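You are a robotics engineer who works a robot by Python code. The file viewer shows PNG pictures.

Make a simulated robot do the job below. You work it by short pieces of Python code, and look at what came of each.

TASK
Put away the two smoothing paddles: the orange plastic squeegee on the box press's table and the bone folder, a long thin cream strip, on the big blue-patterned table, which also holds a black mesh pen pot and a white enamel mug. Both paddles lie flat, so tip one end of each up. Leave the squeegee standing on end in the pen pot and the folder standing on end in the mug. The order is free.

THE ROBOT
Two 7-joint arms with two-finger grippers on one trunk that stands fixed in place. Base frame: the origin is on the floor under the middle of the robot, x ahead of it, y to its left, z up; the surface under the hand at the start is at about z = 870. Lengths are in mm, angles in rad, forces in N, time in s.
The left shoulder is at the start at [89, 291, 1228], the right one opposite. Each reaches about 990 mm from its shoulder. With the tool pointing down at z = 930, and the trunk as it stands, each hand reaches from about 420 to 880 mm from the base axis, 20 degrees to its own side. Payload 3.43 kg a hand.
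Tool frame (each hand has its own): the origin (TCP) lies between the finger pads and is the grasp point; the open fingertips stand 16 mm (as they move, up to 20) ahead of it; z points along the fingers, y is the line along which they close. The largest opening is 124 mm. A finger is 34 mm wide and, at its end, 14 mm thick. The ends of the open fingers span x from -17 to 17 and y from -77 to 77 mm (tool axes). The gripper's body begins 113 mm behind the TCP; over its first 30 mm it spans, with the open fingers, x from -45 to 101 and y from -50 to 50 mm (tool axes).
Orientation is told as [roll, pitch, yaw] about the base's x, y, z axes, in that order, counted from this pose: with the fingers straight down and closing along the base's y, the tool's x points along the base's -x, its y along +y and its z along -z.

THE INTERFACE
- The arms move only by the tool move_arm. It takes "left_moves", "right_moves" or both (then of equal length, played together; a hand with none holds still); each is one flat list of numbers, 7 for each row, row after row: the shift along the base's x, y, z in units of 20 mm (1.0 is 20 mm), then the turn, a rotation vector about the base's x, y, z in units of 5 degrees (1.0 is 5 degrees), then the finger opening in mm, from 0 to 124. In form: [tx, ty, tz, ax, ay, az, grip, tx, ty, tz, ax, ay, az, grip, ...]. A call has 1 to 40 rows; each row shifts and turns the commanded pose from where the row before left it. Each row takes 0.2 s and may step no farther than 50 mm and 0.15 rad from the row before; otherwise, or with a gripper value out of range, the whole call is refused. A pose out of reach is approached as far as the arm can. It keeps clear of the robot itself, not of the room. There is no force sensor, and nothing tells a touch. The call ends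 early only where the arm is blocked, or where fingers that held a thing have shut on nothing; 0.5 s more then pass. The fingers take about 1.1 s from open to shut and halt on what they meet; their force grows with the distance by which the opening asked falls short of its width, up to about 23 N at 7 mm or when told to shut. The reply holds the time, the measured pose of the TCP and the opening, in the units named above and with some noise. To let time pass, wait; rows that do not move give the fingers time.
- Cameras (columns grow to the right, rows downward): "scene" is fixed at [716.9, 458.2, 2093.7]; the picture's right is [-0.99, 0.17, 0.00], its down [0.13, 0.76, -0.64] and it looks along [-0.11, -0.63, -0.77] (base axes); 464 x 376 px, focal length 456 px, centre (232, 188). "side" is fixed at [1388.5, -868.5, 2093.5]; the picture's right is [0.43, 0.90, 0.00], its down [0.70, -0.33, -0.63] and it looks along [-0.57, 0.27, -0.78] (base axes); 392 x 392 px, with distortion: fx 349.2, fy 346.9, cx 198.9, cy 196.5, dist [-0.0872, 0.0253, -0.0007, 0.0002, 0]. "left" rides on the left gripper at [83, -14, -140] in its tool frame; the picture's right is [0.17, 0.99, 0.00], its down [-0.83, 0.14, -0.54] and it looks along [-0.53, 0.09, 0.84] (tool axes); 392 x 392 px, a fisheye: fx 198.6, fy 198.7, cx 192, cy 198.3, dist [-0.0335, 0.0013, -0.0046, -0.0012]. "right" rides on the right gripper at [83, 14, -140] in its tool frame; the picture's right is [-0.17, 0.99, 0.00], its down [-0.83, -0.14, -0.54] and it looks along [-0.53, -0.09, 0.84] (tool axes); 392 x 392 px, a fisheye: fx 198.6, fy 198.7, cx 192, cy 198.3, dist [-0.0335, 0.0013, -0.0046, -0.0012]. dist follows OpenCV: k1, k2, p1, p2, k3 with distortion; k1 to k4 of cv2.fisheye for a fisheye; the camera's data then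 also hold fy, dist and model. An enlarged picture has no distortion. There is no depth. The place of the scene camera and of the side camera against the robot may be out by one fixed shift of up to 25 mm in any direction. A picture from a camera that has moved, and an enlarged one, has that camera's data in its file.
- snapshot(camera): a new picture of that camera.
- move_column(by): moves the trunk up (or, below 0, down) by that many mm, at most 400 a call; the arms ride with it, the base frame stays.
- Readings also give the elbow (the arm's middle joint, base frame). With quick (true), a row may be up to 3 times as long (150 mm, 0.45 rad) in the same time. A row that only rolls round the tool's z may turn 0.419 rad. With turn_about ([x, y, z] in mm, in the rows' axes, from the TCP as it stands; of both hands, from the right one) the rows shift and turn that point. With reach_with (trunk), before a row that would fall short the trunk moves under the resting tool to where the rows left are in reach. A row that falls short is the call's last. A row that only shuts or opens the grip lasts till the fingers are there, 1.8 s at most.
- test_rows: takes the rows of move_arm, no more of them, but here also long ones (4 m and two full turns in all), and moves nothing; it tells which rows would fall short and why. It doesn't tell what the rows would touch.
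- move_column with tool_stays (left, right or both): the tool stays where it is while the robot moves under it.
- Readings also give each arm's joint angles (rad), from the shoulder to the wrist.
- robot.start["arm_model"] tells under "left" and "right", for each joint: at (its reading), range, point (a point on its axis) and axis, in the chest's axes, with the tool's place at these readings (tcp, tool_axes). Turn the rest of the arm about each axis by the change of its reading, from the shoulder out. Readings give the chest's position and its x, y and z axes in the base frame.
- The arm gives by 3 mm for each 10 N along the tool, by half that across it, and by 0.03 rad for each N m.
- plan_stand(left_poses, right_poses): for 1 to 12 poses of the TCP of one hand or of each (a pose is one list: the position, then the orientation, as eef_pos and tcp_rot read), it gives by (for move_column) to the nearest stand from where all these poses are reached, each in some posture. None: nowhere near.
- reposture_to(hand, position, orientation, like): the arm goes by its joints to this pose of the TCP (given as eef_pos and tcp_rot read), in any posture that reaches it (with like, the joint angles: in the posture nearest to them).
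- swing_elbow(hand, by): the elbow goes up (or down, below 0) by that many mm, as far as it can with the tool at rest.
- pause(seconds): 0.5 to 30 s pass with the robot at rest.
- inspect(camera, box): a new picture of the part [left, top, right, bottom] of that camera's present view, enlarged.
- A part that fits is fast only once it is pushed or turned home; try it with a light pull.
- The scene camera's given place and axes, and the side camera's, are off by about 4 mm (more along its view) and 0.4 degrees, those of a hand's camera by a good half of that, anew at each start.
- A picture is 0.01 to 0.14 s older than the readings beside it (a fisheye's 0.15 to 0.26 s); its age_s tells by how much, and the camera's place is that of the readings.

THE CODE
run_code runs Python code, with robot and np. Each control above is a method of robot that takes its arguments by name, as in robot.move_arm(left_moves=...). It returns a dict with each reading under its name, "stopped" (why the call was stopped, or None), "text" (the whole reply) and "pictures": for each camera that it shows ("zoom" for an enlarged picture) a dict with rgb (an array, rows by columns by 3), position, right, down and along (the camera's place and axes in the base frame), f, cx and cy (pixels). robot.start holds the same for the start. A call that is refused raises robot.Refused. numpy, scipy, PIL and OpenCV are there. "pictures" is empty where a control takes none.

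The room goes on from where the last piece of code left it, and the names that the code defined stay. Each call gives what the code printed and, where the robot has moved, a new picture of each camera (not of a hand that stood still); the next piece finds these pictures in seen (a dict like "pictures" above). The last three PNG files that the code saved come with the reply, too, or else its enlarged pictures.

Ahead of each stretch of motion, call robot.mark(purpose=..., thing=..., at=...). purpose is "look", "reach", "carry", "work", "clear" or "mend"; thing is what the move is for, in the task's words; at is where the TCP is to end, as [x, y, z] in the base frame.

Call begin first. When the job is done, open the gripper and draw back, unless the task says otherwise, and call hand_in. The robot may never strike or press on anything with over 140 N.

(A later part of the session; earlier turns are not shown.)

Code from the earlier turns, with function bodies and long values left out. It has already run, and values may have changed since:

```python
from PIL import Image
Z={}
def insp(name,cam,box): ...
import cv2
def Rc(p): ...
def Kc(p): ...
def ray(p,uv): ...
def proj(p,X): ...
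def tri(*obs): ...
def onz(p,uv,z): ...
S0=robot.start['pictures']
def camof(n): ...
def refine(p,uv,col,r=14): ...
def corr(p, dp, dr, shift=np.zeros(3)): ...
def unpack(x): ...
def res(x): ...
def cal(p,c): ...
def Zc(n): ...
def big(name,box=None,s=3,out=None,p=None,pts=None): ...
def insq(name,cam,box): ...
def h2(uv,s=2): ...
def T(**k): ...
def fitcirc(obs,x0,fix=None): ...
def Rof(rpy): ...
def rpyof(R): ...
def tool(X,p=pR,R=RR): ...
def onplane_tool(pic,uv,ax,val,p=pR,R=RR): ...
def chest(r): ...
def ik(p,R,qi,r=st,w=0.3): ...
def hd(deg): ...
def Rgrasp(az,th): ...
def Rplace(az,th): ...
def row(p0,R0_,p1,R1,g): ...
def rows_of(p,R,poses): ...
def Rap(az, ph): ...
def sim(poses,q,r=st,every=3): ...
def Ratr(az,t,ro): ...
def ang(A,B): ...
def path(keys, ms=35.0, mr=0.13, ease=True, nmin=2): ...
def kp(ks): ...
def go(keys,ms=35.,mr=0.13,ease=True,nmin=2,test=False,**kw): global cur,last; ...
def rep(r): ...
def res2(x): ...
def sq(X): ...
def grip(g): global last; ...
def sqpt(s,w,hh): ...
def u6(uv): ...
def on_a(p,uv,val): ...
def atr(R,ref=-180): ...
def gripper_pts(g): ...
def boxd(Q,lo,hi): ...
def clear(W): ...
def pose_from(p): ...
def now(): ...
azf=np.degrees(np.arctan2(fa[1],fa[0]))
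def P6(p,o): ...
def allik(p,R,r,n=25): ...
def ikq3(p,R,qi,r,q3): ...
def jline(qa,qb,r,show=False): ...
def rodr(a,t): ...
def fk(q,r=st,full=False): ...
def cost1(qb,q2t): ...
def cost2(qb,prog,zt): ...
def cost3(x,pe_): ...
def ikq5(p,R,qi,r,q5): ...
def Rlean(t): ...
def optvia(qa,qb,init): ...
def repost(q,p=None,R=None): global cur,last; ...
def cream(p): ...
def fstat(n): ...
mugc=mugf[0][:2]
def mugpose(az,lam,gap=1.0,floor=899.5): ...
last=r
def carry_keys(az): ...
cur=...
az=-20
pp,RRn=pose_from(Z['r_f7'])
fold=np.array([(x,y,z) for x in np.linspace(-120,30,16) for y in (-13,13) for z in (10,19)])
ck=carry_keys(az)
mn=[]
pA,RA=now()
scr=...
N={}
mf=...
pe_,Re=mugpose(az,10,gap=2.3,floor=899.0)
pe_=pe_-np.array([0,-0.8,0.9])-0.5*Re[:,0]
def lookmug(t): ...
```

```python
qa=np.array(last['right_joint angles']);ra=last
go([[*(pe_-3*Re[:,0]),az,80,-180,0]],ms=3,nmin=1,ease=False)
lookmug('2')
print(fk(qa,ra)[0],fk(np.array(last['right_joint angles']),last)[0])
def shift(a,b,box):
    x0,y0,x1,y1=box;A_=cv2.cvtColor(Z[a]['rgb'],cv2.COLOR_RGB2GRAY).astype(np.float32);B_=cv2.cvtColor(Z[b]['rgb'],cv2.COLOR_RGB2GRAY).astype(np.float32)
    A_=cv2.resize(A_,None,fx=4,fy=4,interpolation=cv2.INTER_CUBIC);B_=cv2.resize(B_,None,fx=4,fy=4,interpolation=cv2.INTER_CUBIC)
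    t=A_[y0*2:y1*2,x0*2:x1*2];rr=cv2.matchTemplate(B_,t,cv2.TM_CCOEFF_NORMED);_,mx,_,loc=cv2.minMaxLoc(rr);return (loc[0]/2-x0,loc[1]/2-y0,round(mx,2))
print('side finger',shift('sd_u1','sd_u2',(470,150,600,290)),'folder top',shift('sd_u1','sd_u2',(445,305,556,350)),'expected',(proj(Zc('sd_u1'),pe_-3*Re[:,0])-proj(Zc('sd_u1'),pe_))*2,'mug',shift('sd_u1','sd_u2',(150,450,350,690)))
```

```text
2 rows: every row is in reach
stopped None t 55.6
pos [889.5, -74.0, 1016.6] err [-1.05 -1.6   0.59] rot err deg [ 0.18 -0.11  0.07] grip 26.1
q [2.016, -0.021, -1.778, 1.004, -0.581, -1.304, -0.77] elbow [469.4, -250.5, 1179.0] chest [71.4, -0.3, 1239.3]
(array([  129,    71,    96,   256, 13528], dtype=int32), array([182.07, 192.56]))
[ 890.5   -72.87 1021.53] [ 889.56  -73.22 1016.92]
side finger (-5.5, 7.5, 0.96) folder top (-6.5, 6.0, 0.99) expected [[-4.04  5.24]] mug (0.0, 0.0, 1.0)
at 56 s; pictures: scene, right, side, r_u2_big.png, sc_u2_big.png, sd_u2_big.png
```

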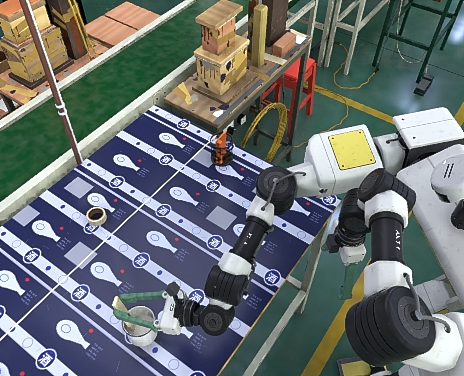

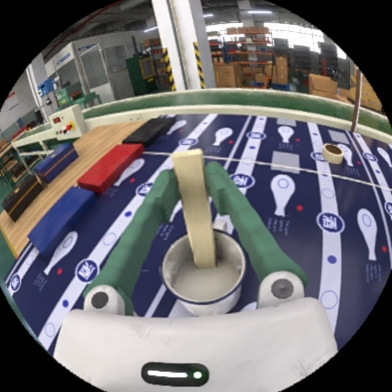

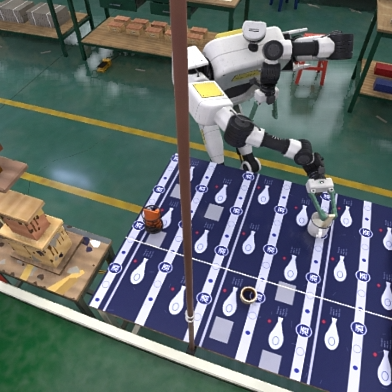

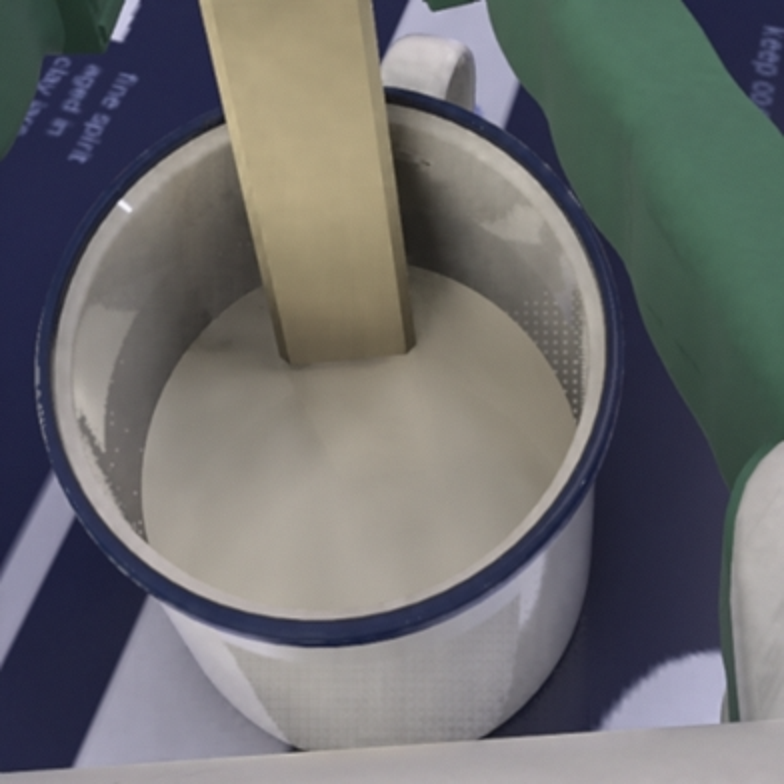

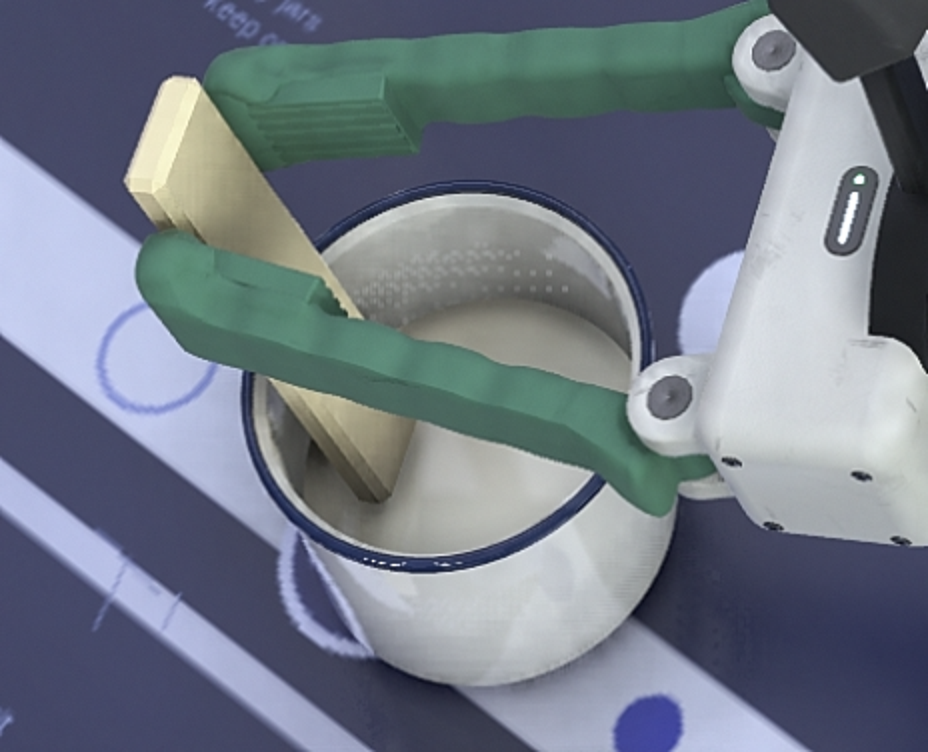

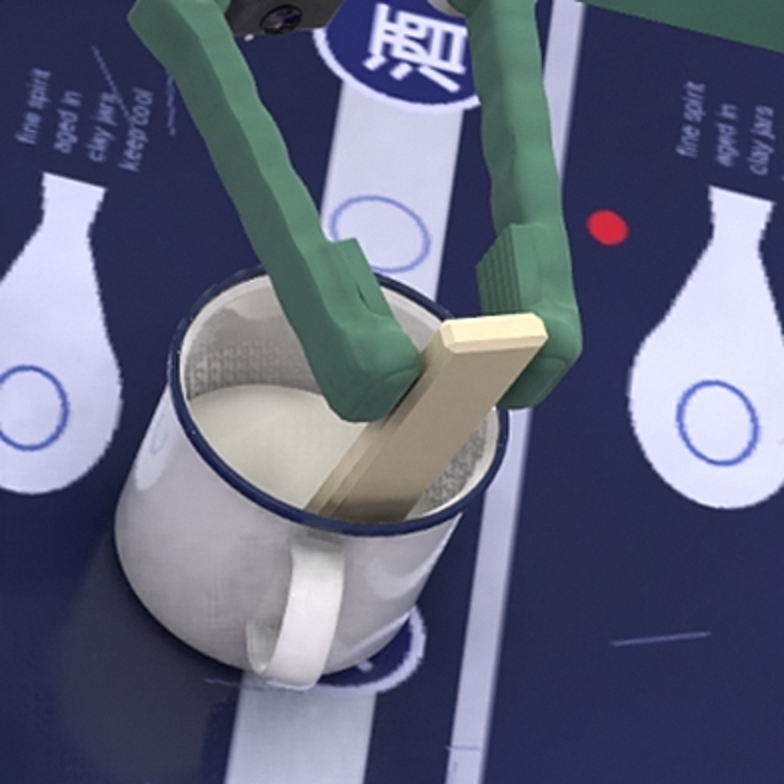

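```python
insq('sc_v','scene',[128,320,146,336]);big('sc_v',s=2)
insq('r_v','right',[188,252,226,290]);big('r_v',s=2)
pA,RA=now()
for t in [(-119.5,-13,18.7),(-119.5,-13,10.5),(-117.5,-11,10.5),(-117.5,11,10.5)]:
    X=pA+np.array([0,-1.5,0])+RA@np.array(t);print(t,X,proj(Zc('sc_v'),X)*2)
```

```text
(-119.5, -13, 18.7) [891.97 -62.1  895.71] [[278.66 466.95]]
(-119.5, -13, 10.5) [884.38 -59.35 897.13] [[367.68 477.05]]
(-117.5, -11, 10.5) [884.02 -61.36 899.09] [[367.52 444.49]]
(-117.5, 11, 10.5) [876.52 -82.04 899.01] [[448.2  199.59]]
at 56 s; pictures: sc_v_big.png, r_v_big.png
```

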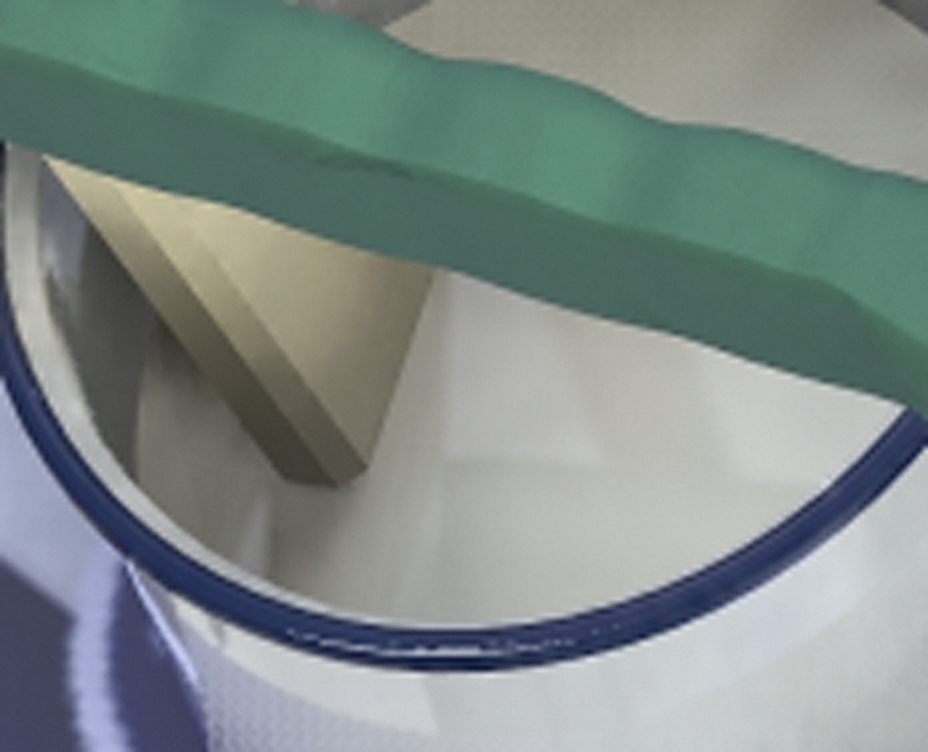

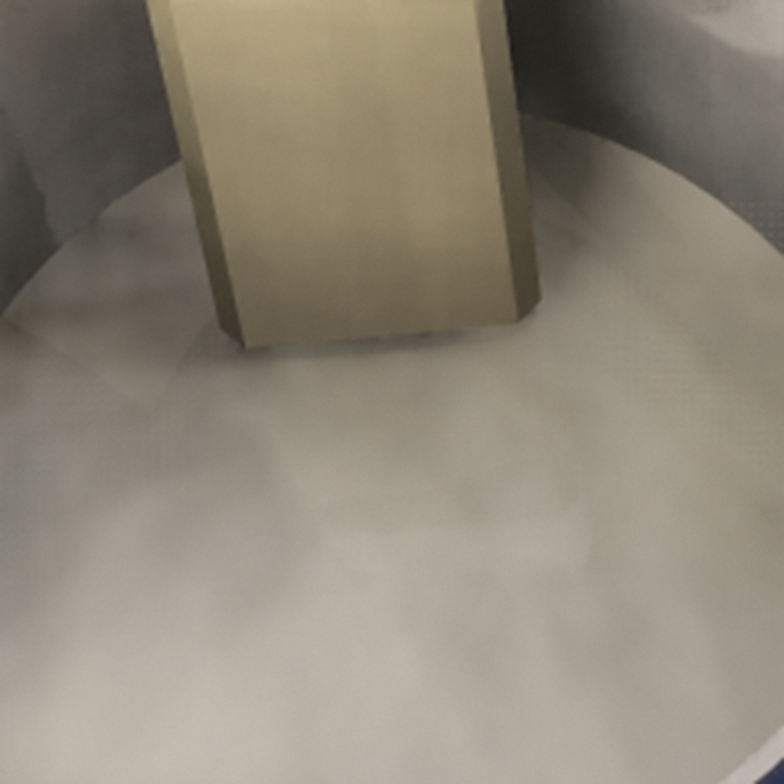

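```python
qa=np.array(last['right_joint angles']);ra=last
go([[*(pe_-7*Re[:,0]),az,80,-180,0]],ms=4,nmin=1,ease=False)
lookmug('3')
print(fk(qa,ra)[0],fk(np.array(last['right_joint angles']),last)[0])
print('side finger',shift('sd_u2','sd_u3',(470,150,600,290)),'folder top',shift('sd_u2','sd_u3',(438,311,550,356)),'expected',(proj(Zc('sd_u1'),pe_-4*Re[:,0])-proj(Zc('sd_u1'),pe_))*2,'mug',shift('sd_u2','sd_u3',(150,450,350,690)))
```

```text
2 rows: every row is in reach
stopped None t 56.3
pos [889.4, -72.0, 1012.6] err [-0.5   0.17  0.53] rot err deg [ 0.16 -0.11 -0.05] grip 26.1
q [2.012, -0.023, -1.784, 1.004, -0.576, -1.306, -0.768] elbow [467.6, -252.4, 1177.0] chest [71.4, -0.3, 1239.3]
(array([  129,    71,    95,   252, 13428], dtype=int32), array([181.44, 190.17]))
[ 889.56  -73.22 1016.92] [ 888.36  -72.21 1013.41]
side finger (-4.5, 12.5, 0.95) folder top (-6.0, 6.0, 0.95) expected [[-5.39  6.98]] mug (0.0, 0.0, 1.0)
at 56 s; pictures: scene, right, side, r_u3_big.png, sc_u3_big.png, sd_u3_big.png
```

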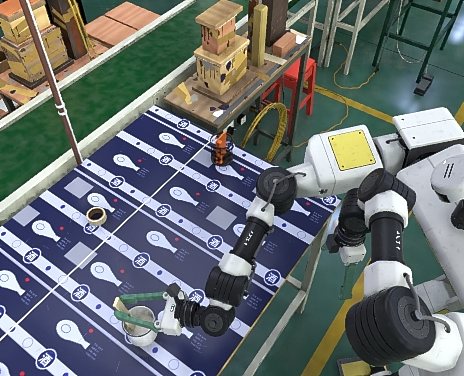

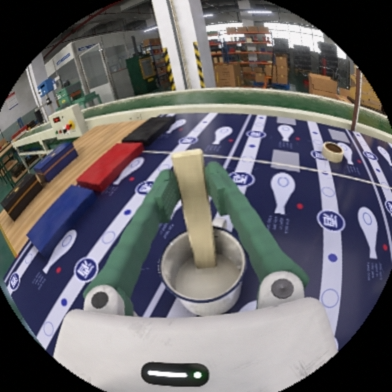

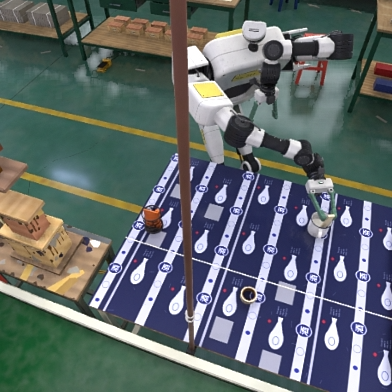

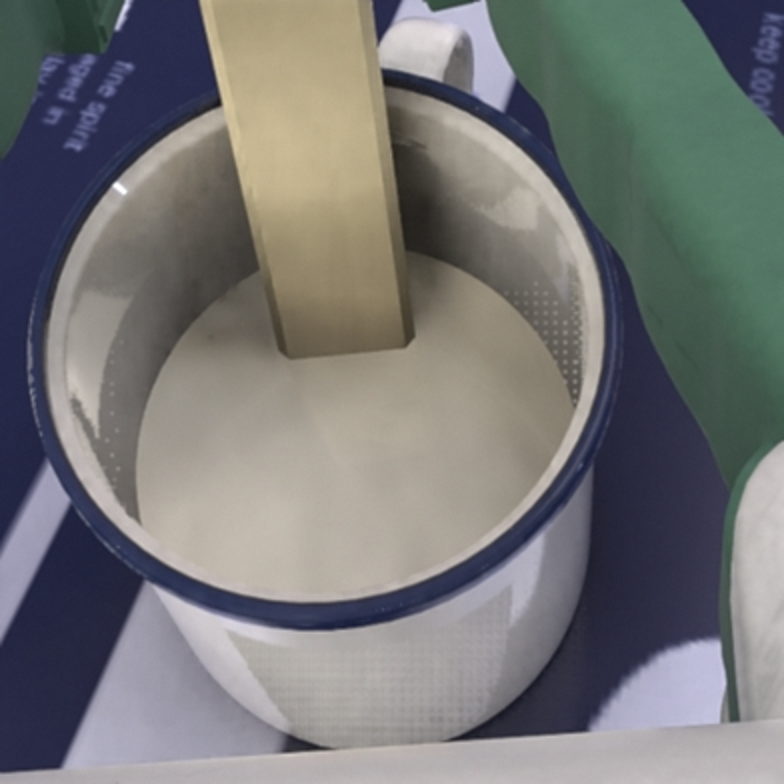

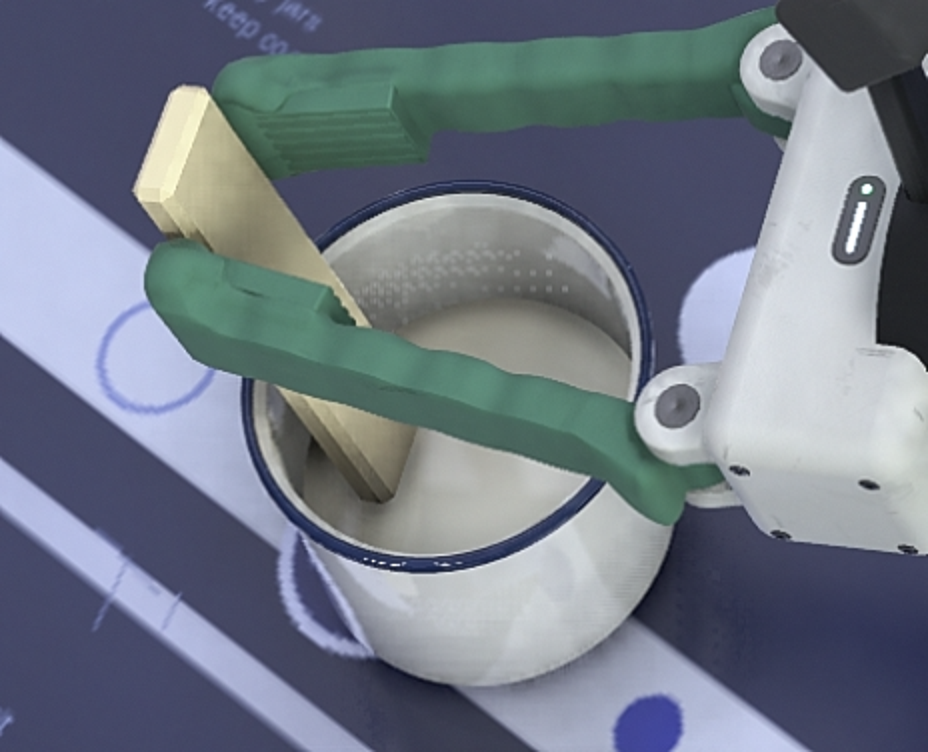

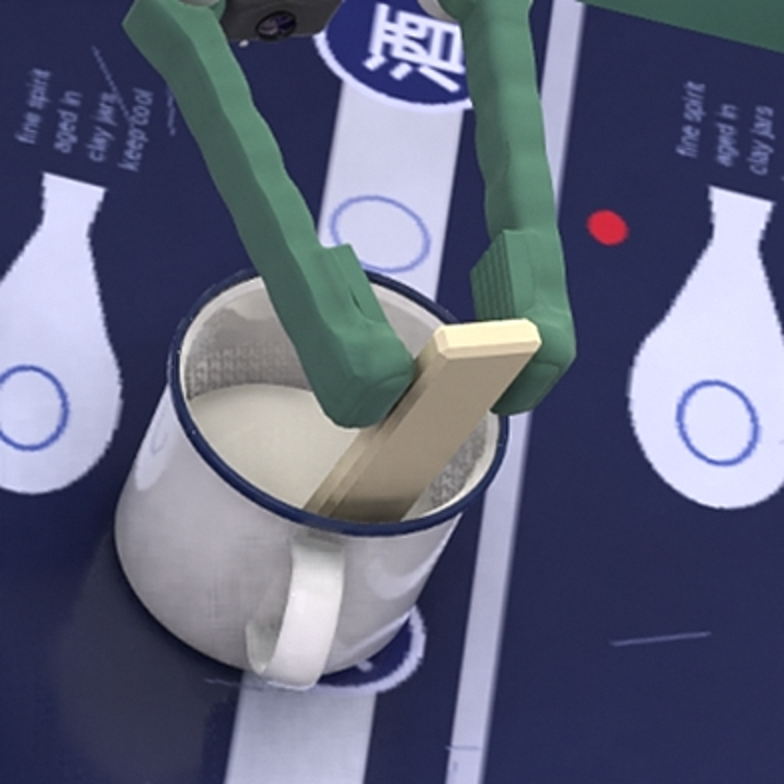

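```python
pz=pe_-23*Re[:,0]
robot.mark(purpose='carry',thing='bone folder',at=[float(v) for v in pz])
go([[*pz,az,80,-180,0]],ms=8)
lookmug('4')
print(fk(np.array(last['right_joint angles']),last)[0])
print('folder top',shift('sd_u3','sd_u4',(432,317,544,362)),'expected',(proj(Zc('sd_u1'),pe_-16*Re[:,0])-proj(Zc('sd_u1'),pe_))*2,'mug',shift('sd_u3','sd_u4',(150,450,350,690)))
```

```text
5 rows: every row is in reach
stopped None t 57.6
pos [885.5, -71.8, 997.9] err [-1.79 -0.58  1.59] rot err deg [ 0.22 -0.07  0.12] grip 26.1
q [1.997, -0.03, -1.81, 0.995, -0.557, -1.307, -0.757] elbow [466.7, -245.3, 1172.0] chest [71.3, -0.3, 1239.3]
(array([  129,    70,    92,   233, 12948], dtype=int32), array([178.83, 181.87]))
[885.79 -71.96 999.24]
folder top (-23.5, 24.5, 0.9) expected [[-21.38  27.71]] mug (0.0, 0.0, 0.99)
at 58 s; pictures: scene, right, side, r_u4_big.png, sc_u4_big.png, sd_u4_big.png
```

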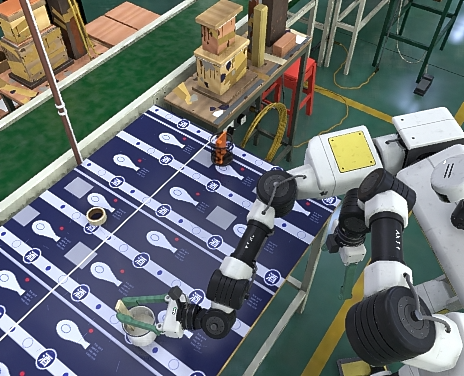

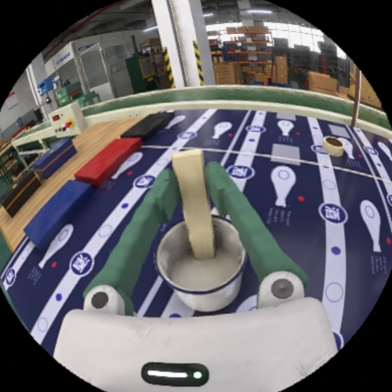

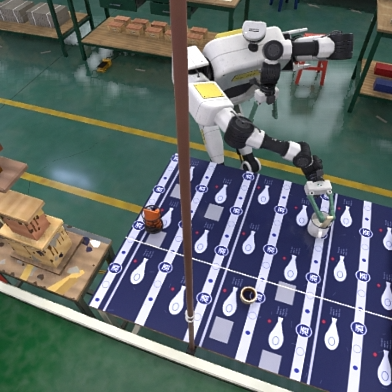

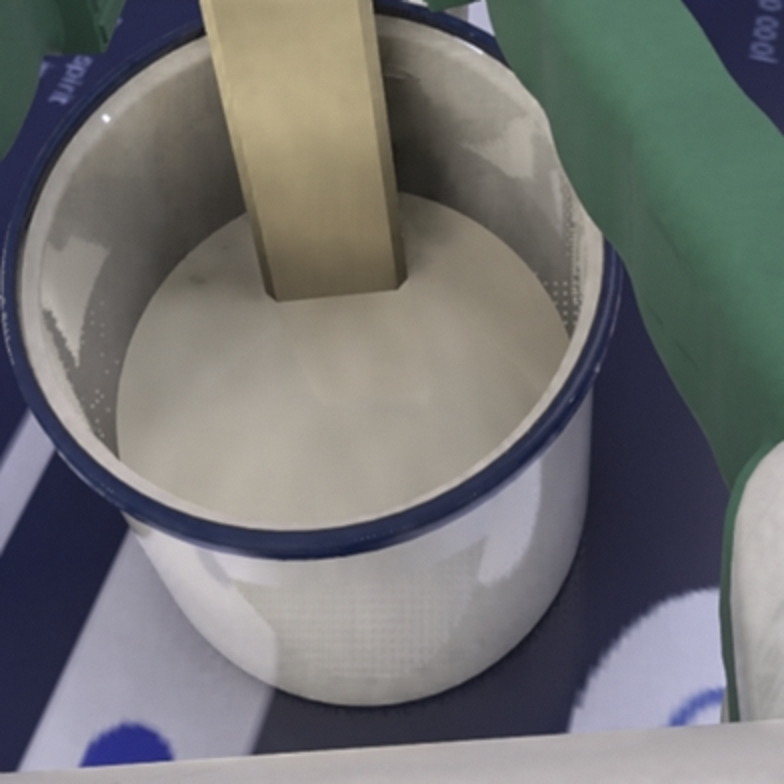

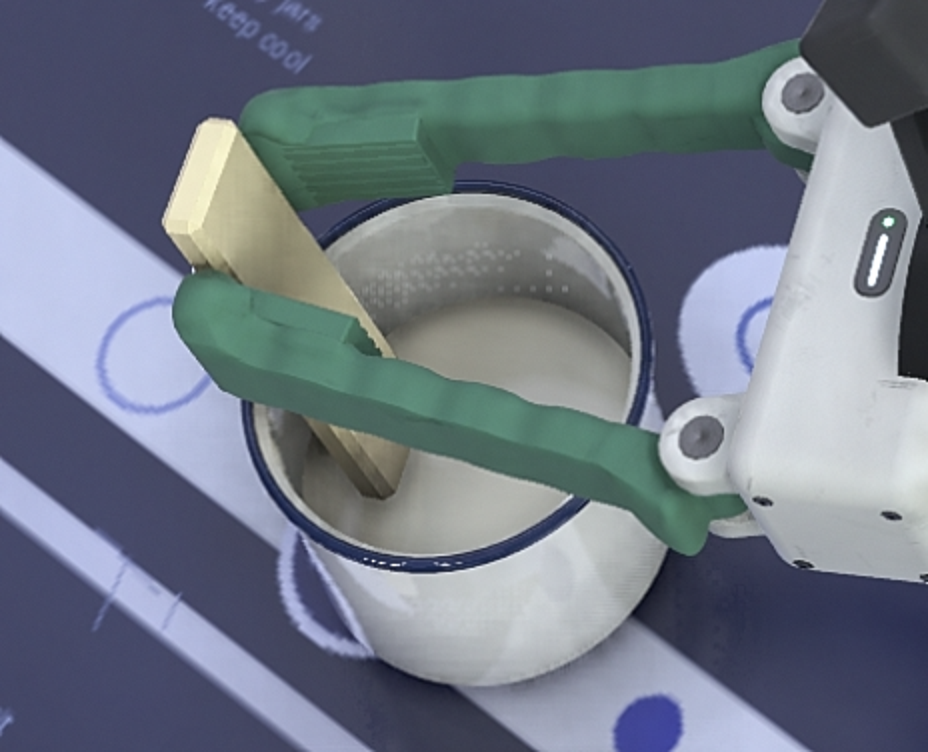

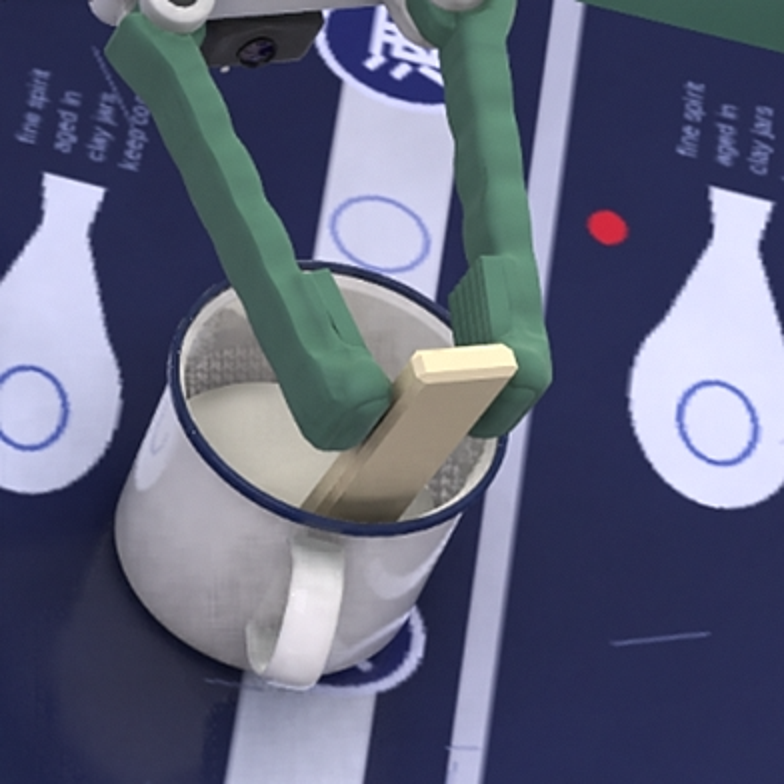

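```python
pr=pz-120*hd(az)+np.array([0,-60,75])
robot.mark(purpose='clear',thing='bone folder',at=[float(v) for v in pr])
grip(56)
go([[*(pz-45*Re[:,2]+[0,0,8]),az,80,-180,80],[*pr,az,76,-180,124]],ms=30)
insq('sc_e','scene',[105,290,175,352]);big('sc_e',s=2)
insq('sd_e','side',[300,194,350,244]);big('sd_e',s=2)
insq('sc_e2','scene',[190,116,254,172]);big('sc_e2',s=2)
```

```text
stopped None t 58.4
pos [885.5, -71.9, 997.8] err [-1.79 -0.68  1.49] rot err deg [ 0.22 -0.07  0.12] grip 55.5
q [1.995, -0.03, -1.81, 0.995, -0.557, -1.307, -0.757] elbow [466.7, -245.3, 1172.0] chest [71.4, -0.3, 1239.3]
7 rows: every row is in reach
stopped None t 60.3
pos [775.1, -90.5, 1071.6] err [ 0.58 -0.33  0.29] rot err deg [ 0.02 -0.04  0.02] grip 123.9
q [1.756, 0.171, -1.192, 1.588, -0.869, -1.777, -0.965] elbow [449.3, -325.3, 1098.4] chest [71.3, -0.4, 1239.3]
at 60 s; pictures: scene, right, side, sc_e_big.png, sd_e_big.png, sc_e2_big.png
```

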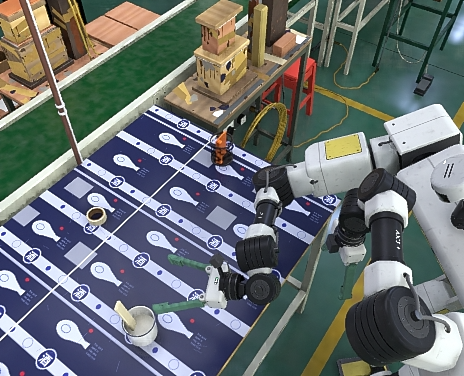

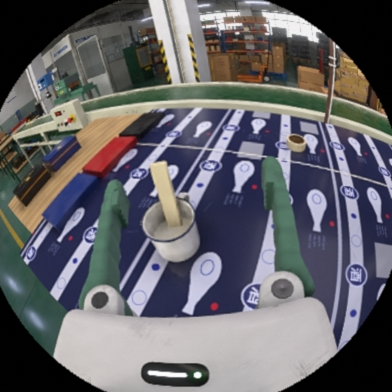

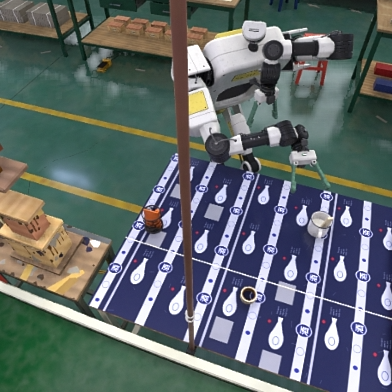

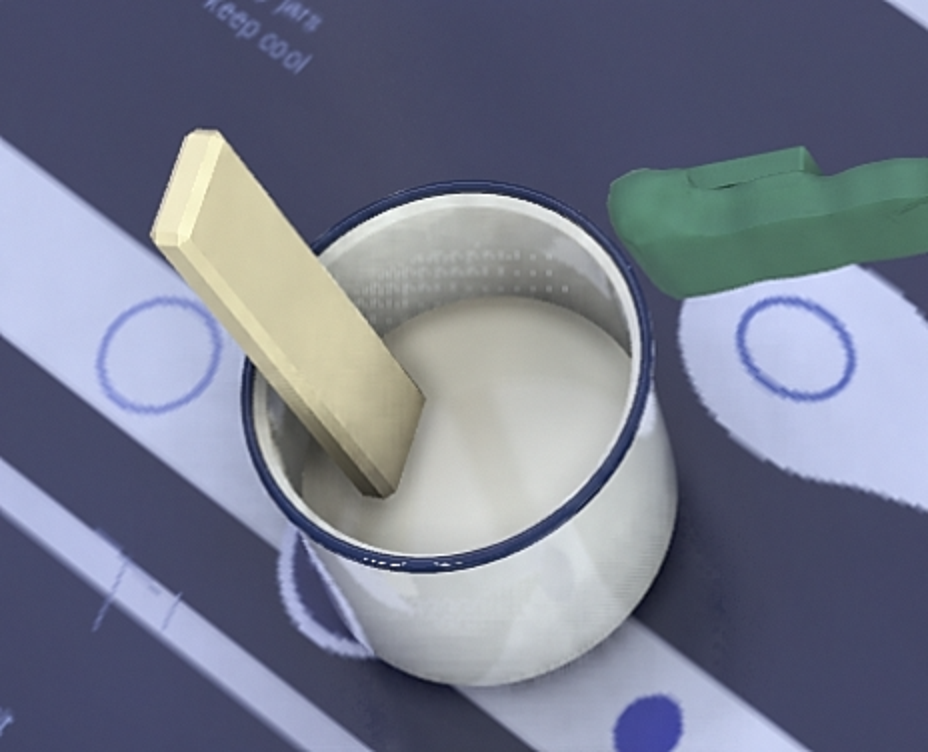

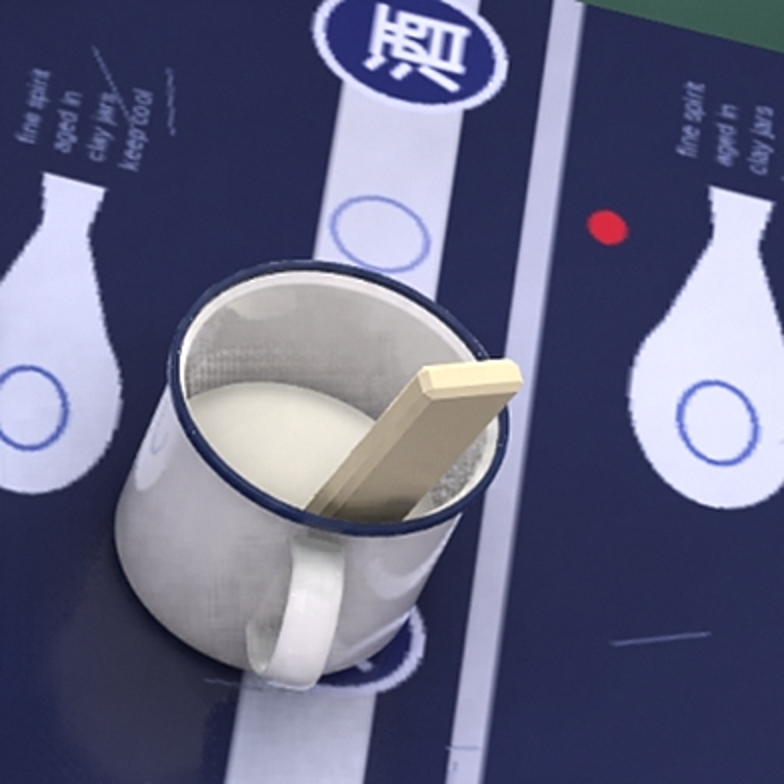

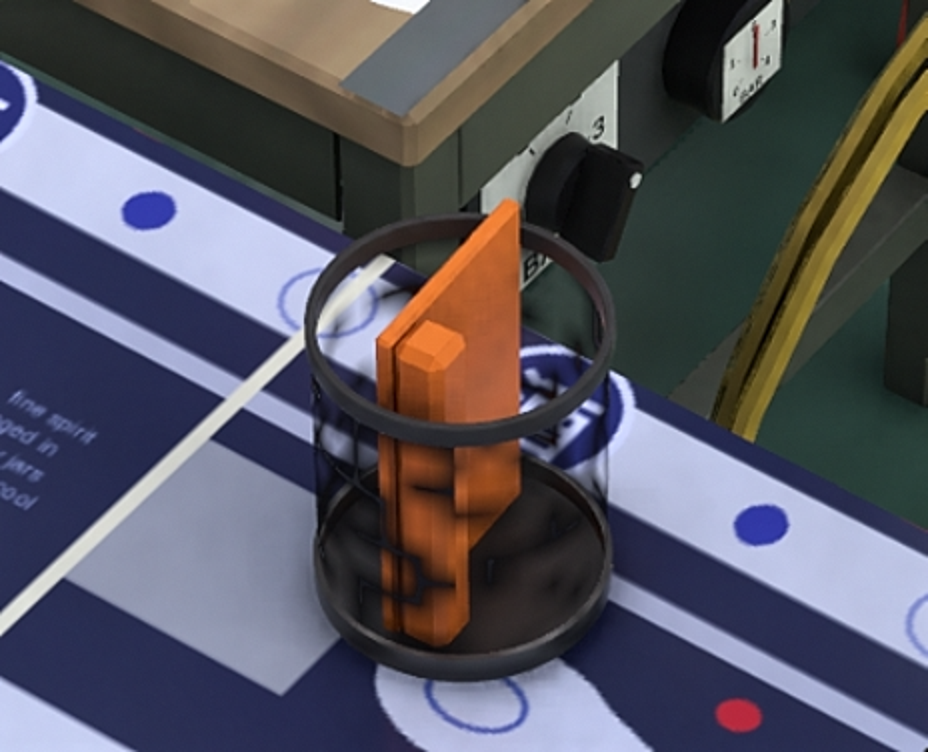

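```python
robot.pause(seconds=2)
insq('sd_e3','side',[300,194,350,244]);insq('sc_e3','scene',[105,290,175,352]);insq('sc_e4','scene',[190,116,254,172])
print('folder',shift('sd_e','sd_e3',(410,350,530,400)),shift('sc_e','sc_e3',(140,120,240,260)),'squeegee',shift('sc_e2','sc_e4',(370,190,530,380)))
top=T(sc_e3=(151,237),sd_e3=(521,386));print(top)
a_=onz(Zc('sc_e3'),h2((181,246)),top[0][2]);b_=onz(Zc('sc_e3'),h2((396,491)),900.3);d=a_-b_;print('lean deg',np.degrees(np.arctan2(np.hypot(d[0],d[1]),d[2])))
s1=robot.snapshot(camera='side')['pictures']['side']['rgb'];s2=robot.snapshot(camera='scene')['pictures']['scene']['rgb']
Image.fromarray(np.hstack([S0['side']['rgb'],s1])).resize((1568,784),Image.BICUBIC).save('cmp_side.png')
Image.fromarray(np.hstack([S0['scene']['rgb'],s2])).resize((1856,752),Image.BICUBIC).save('cmp_scene.png')
```

```text
folder (0.0, 0.0, 1.0) (0.0, 0.0, 1.0) squeegee (0.0, 0.0, 1.0)
(array([ 914.22,  -69.92, 1020.01]), [0.3, 0.3])
lean deg 12.326314042734765
at 62 s; pictures: scene, side, cmp_side.png, cmp_scene.png
```

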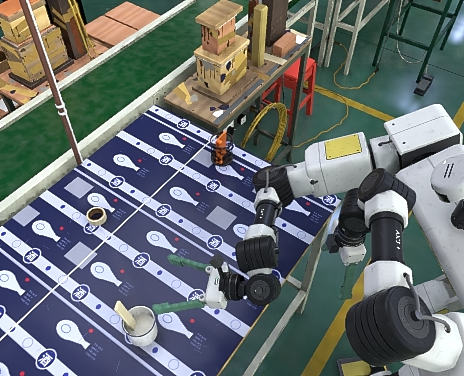

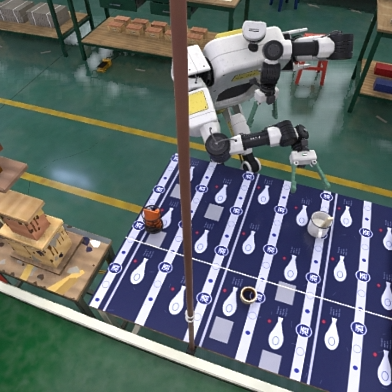

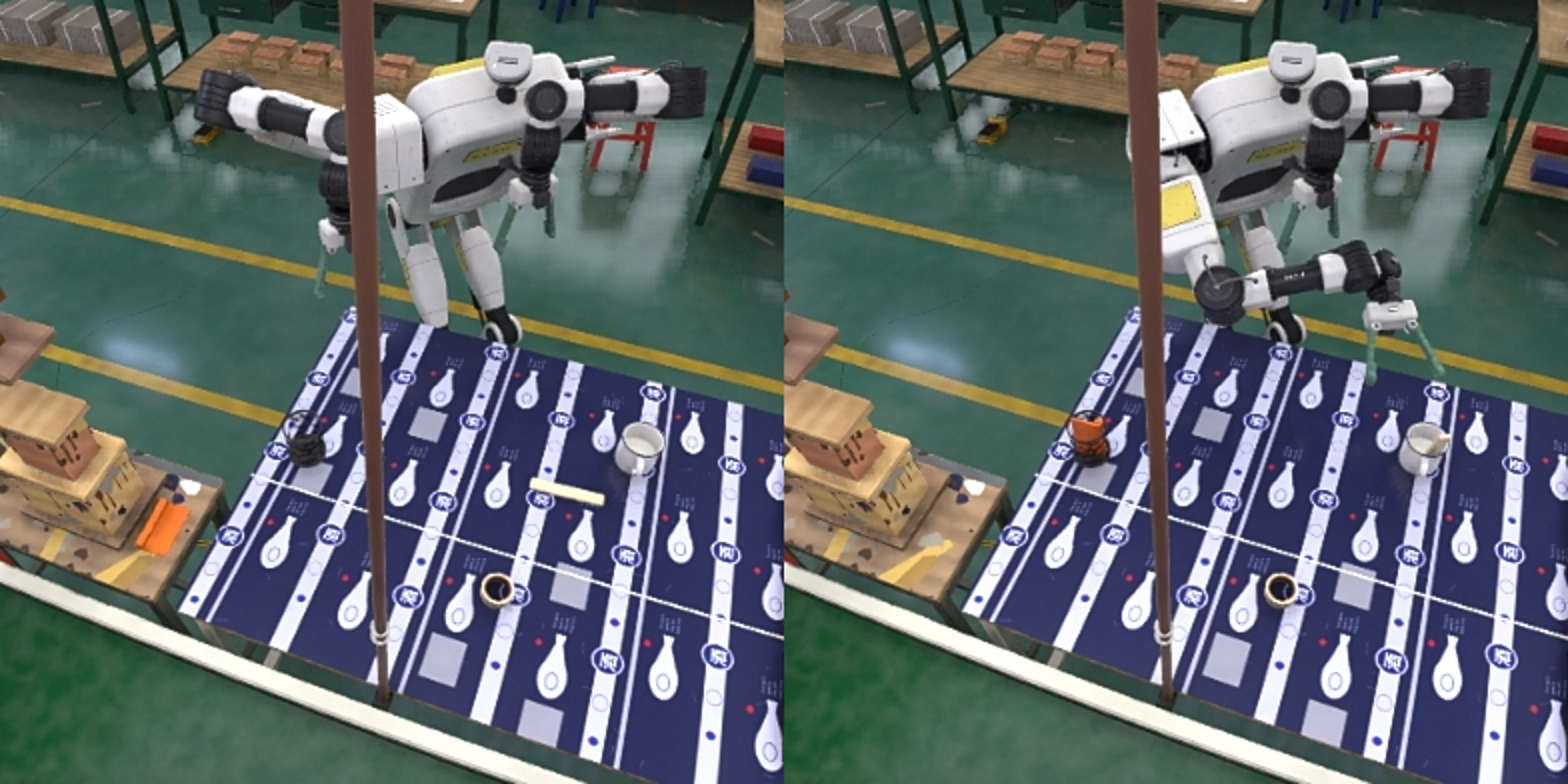

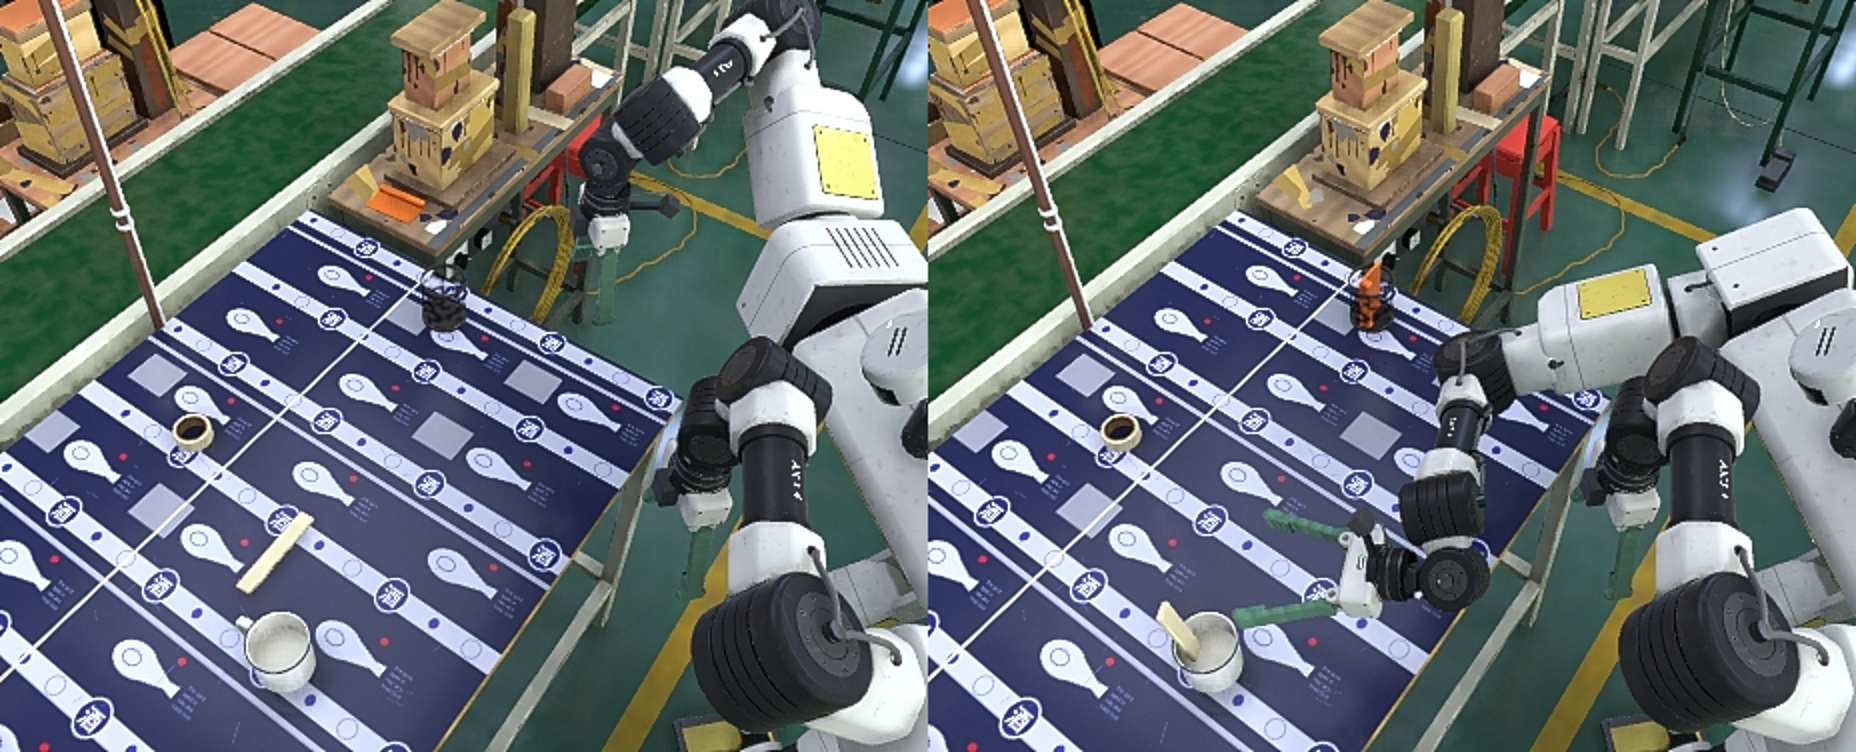

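Request:
hand_in()

```text
Handed in.
```

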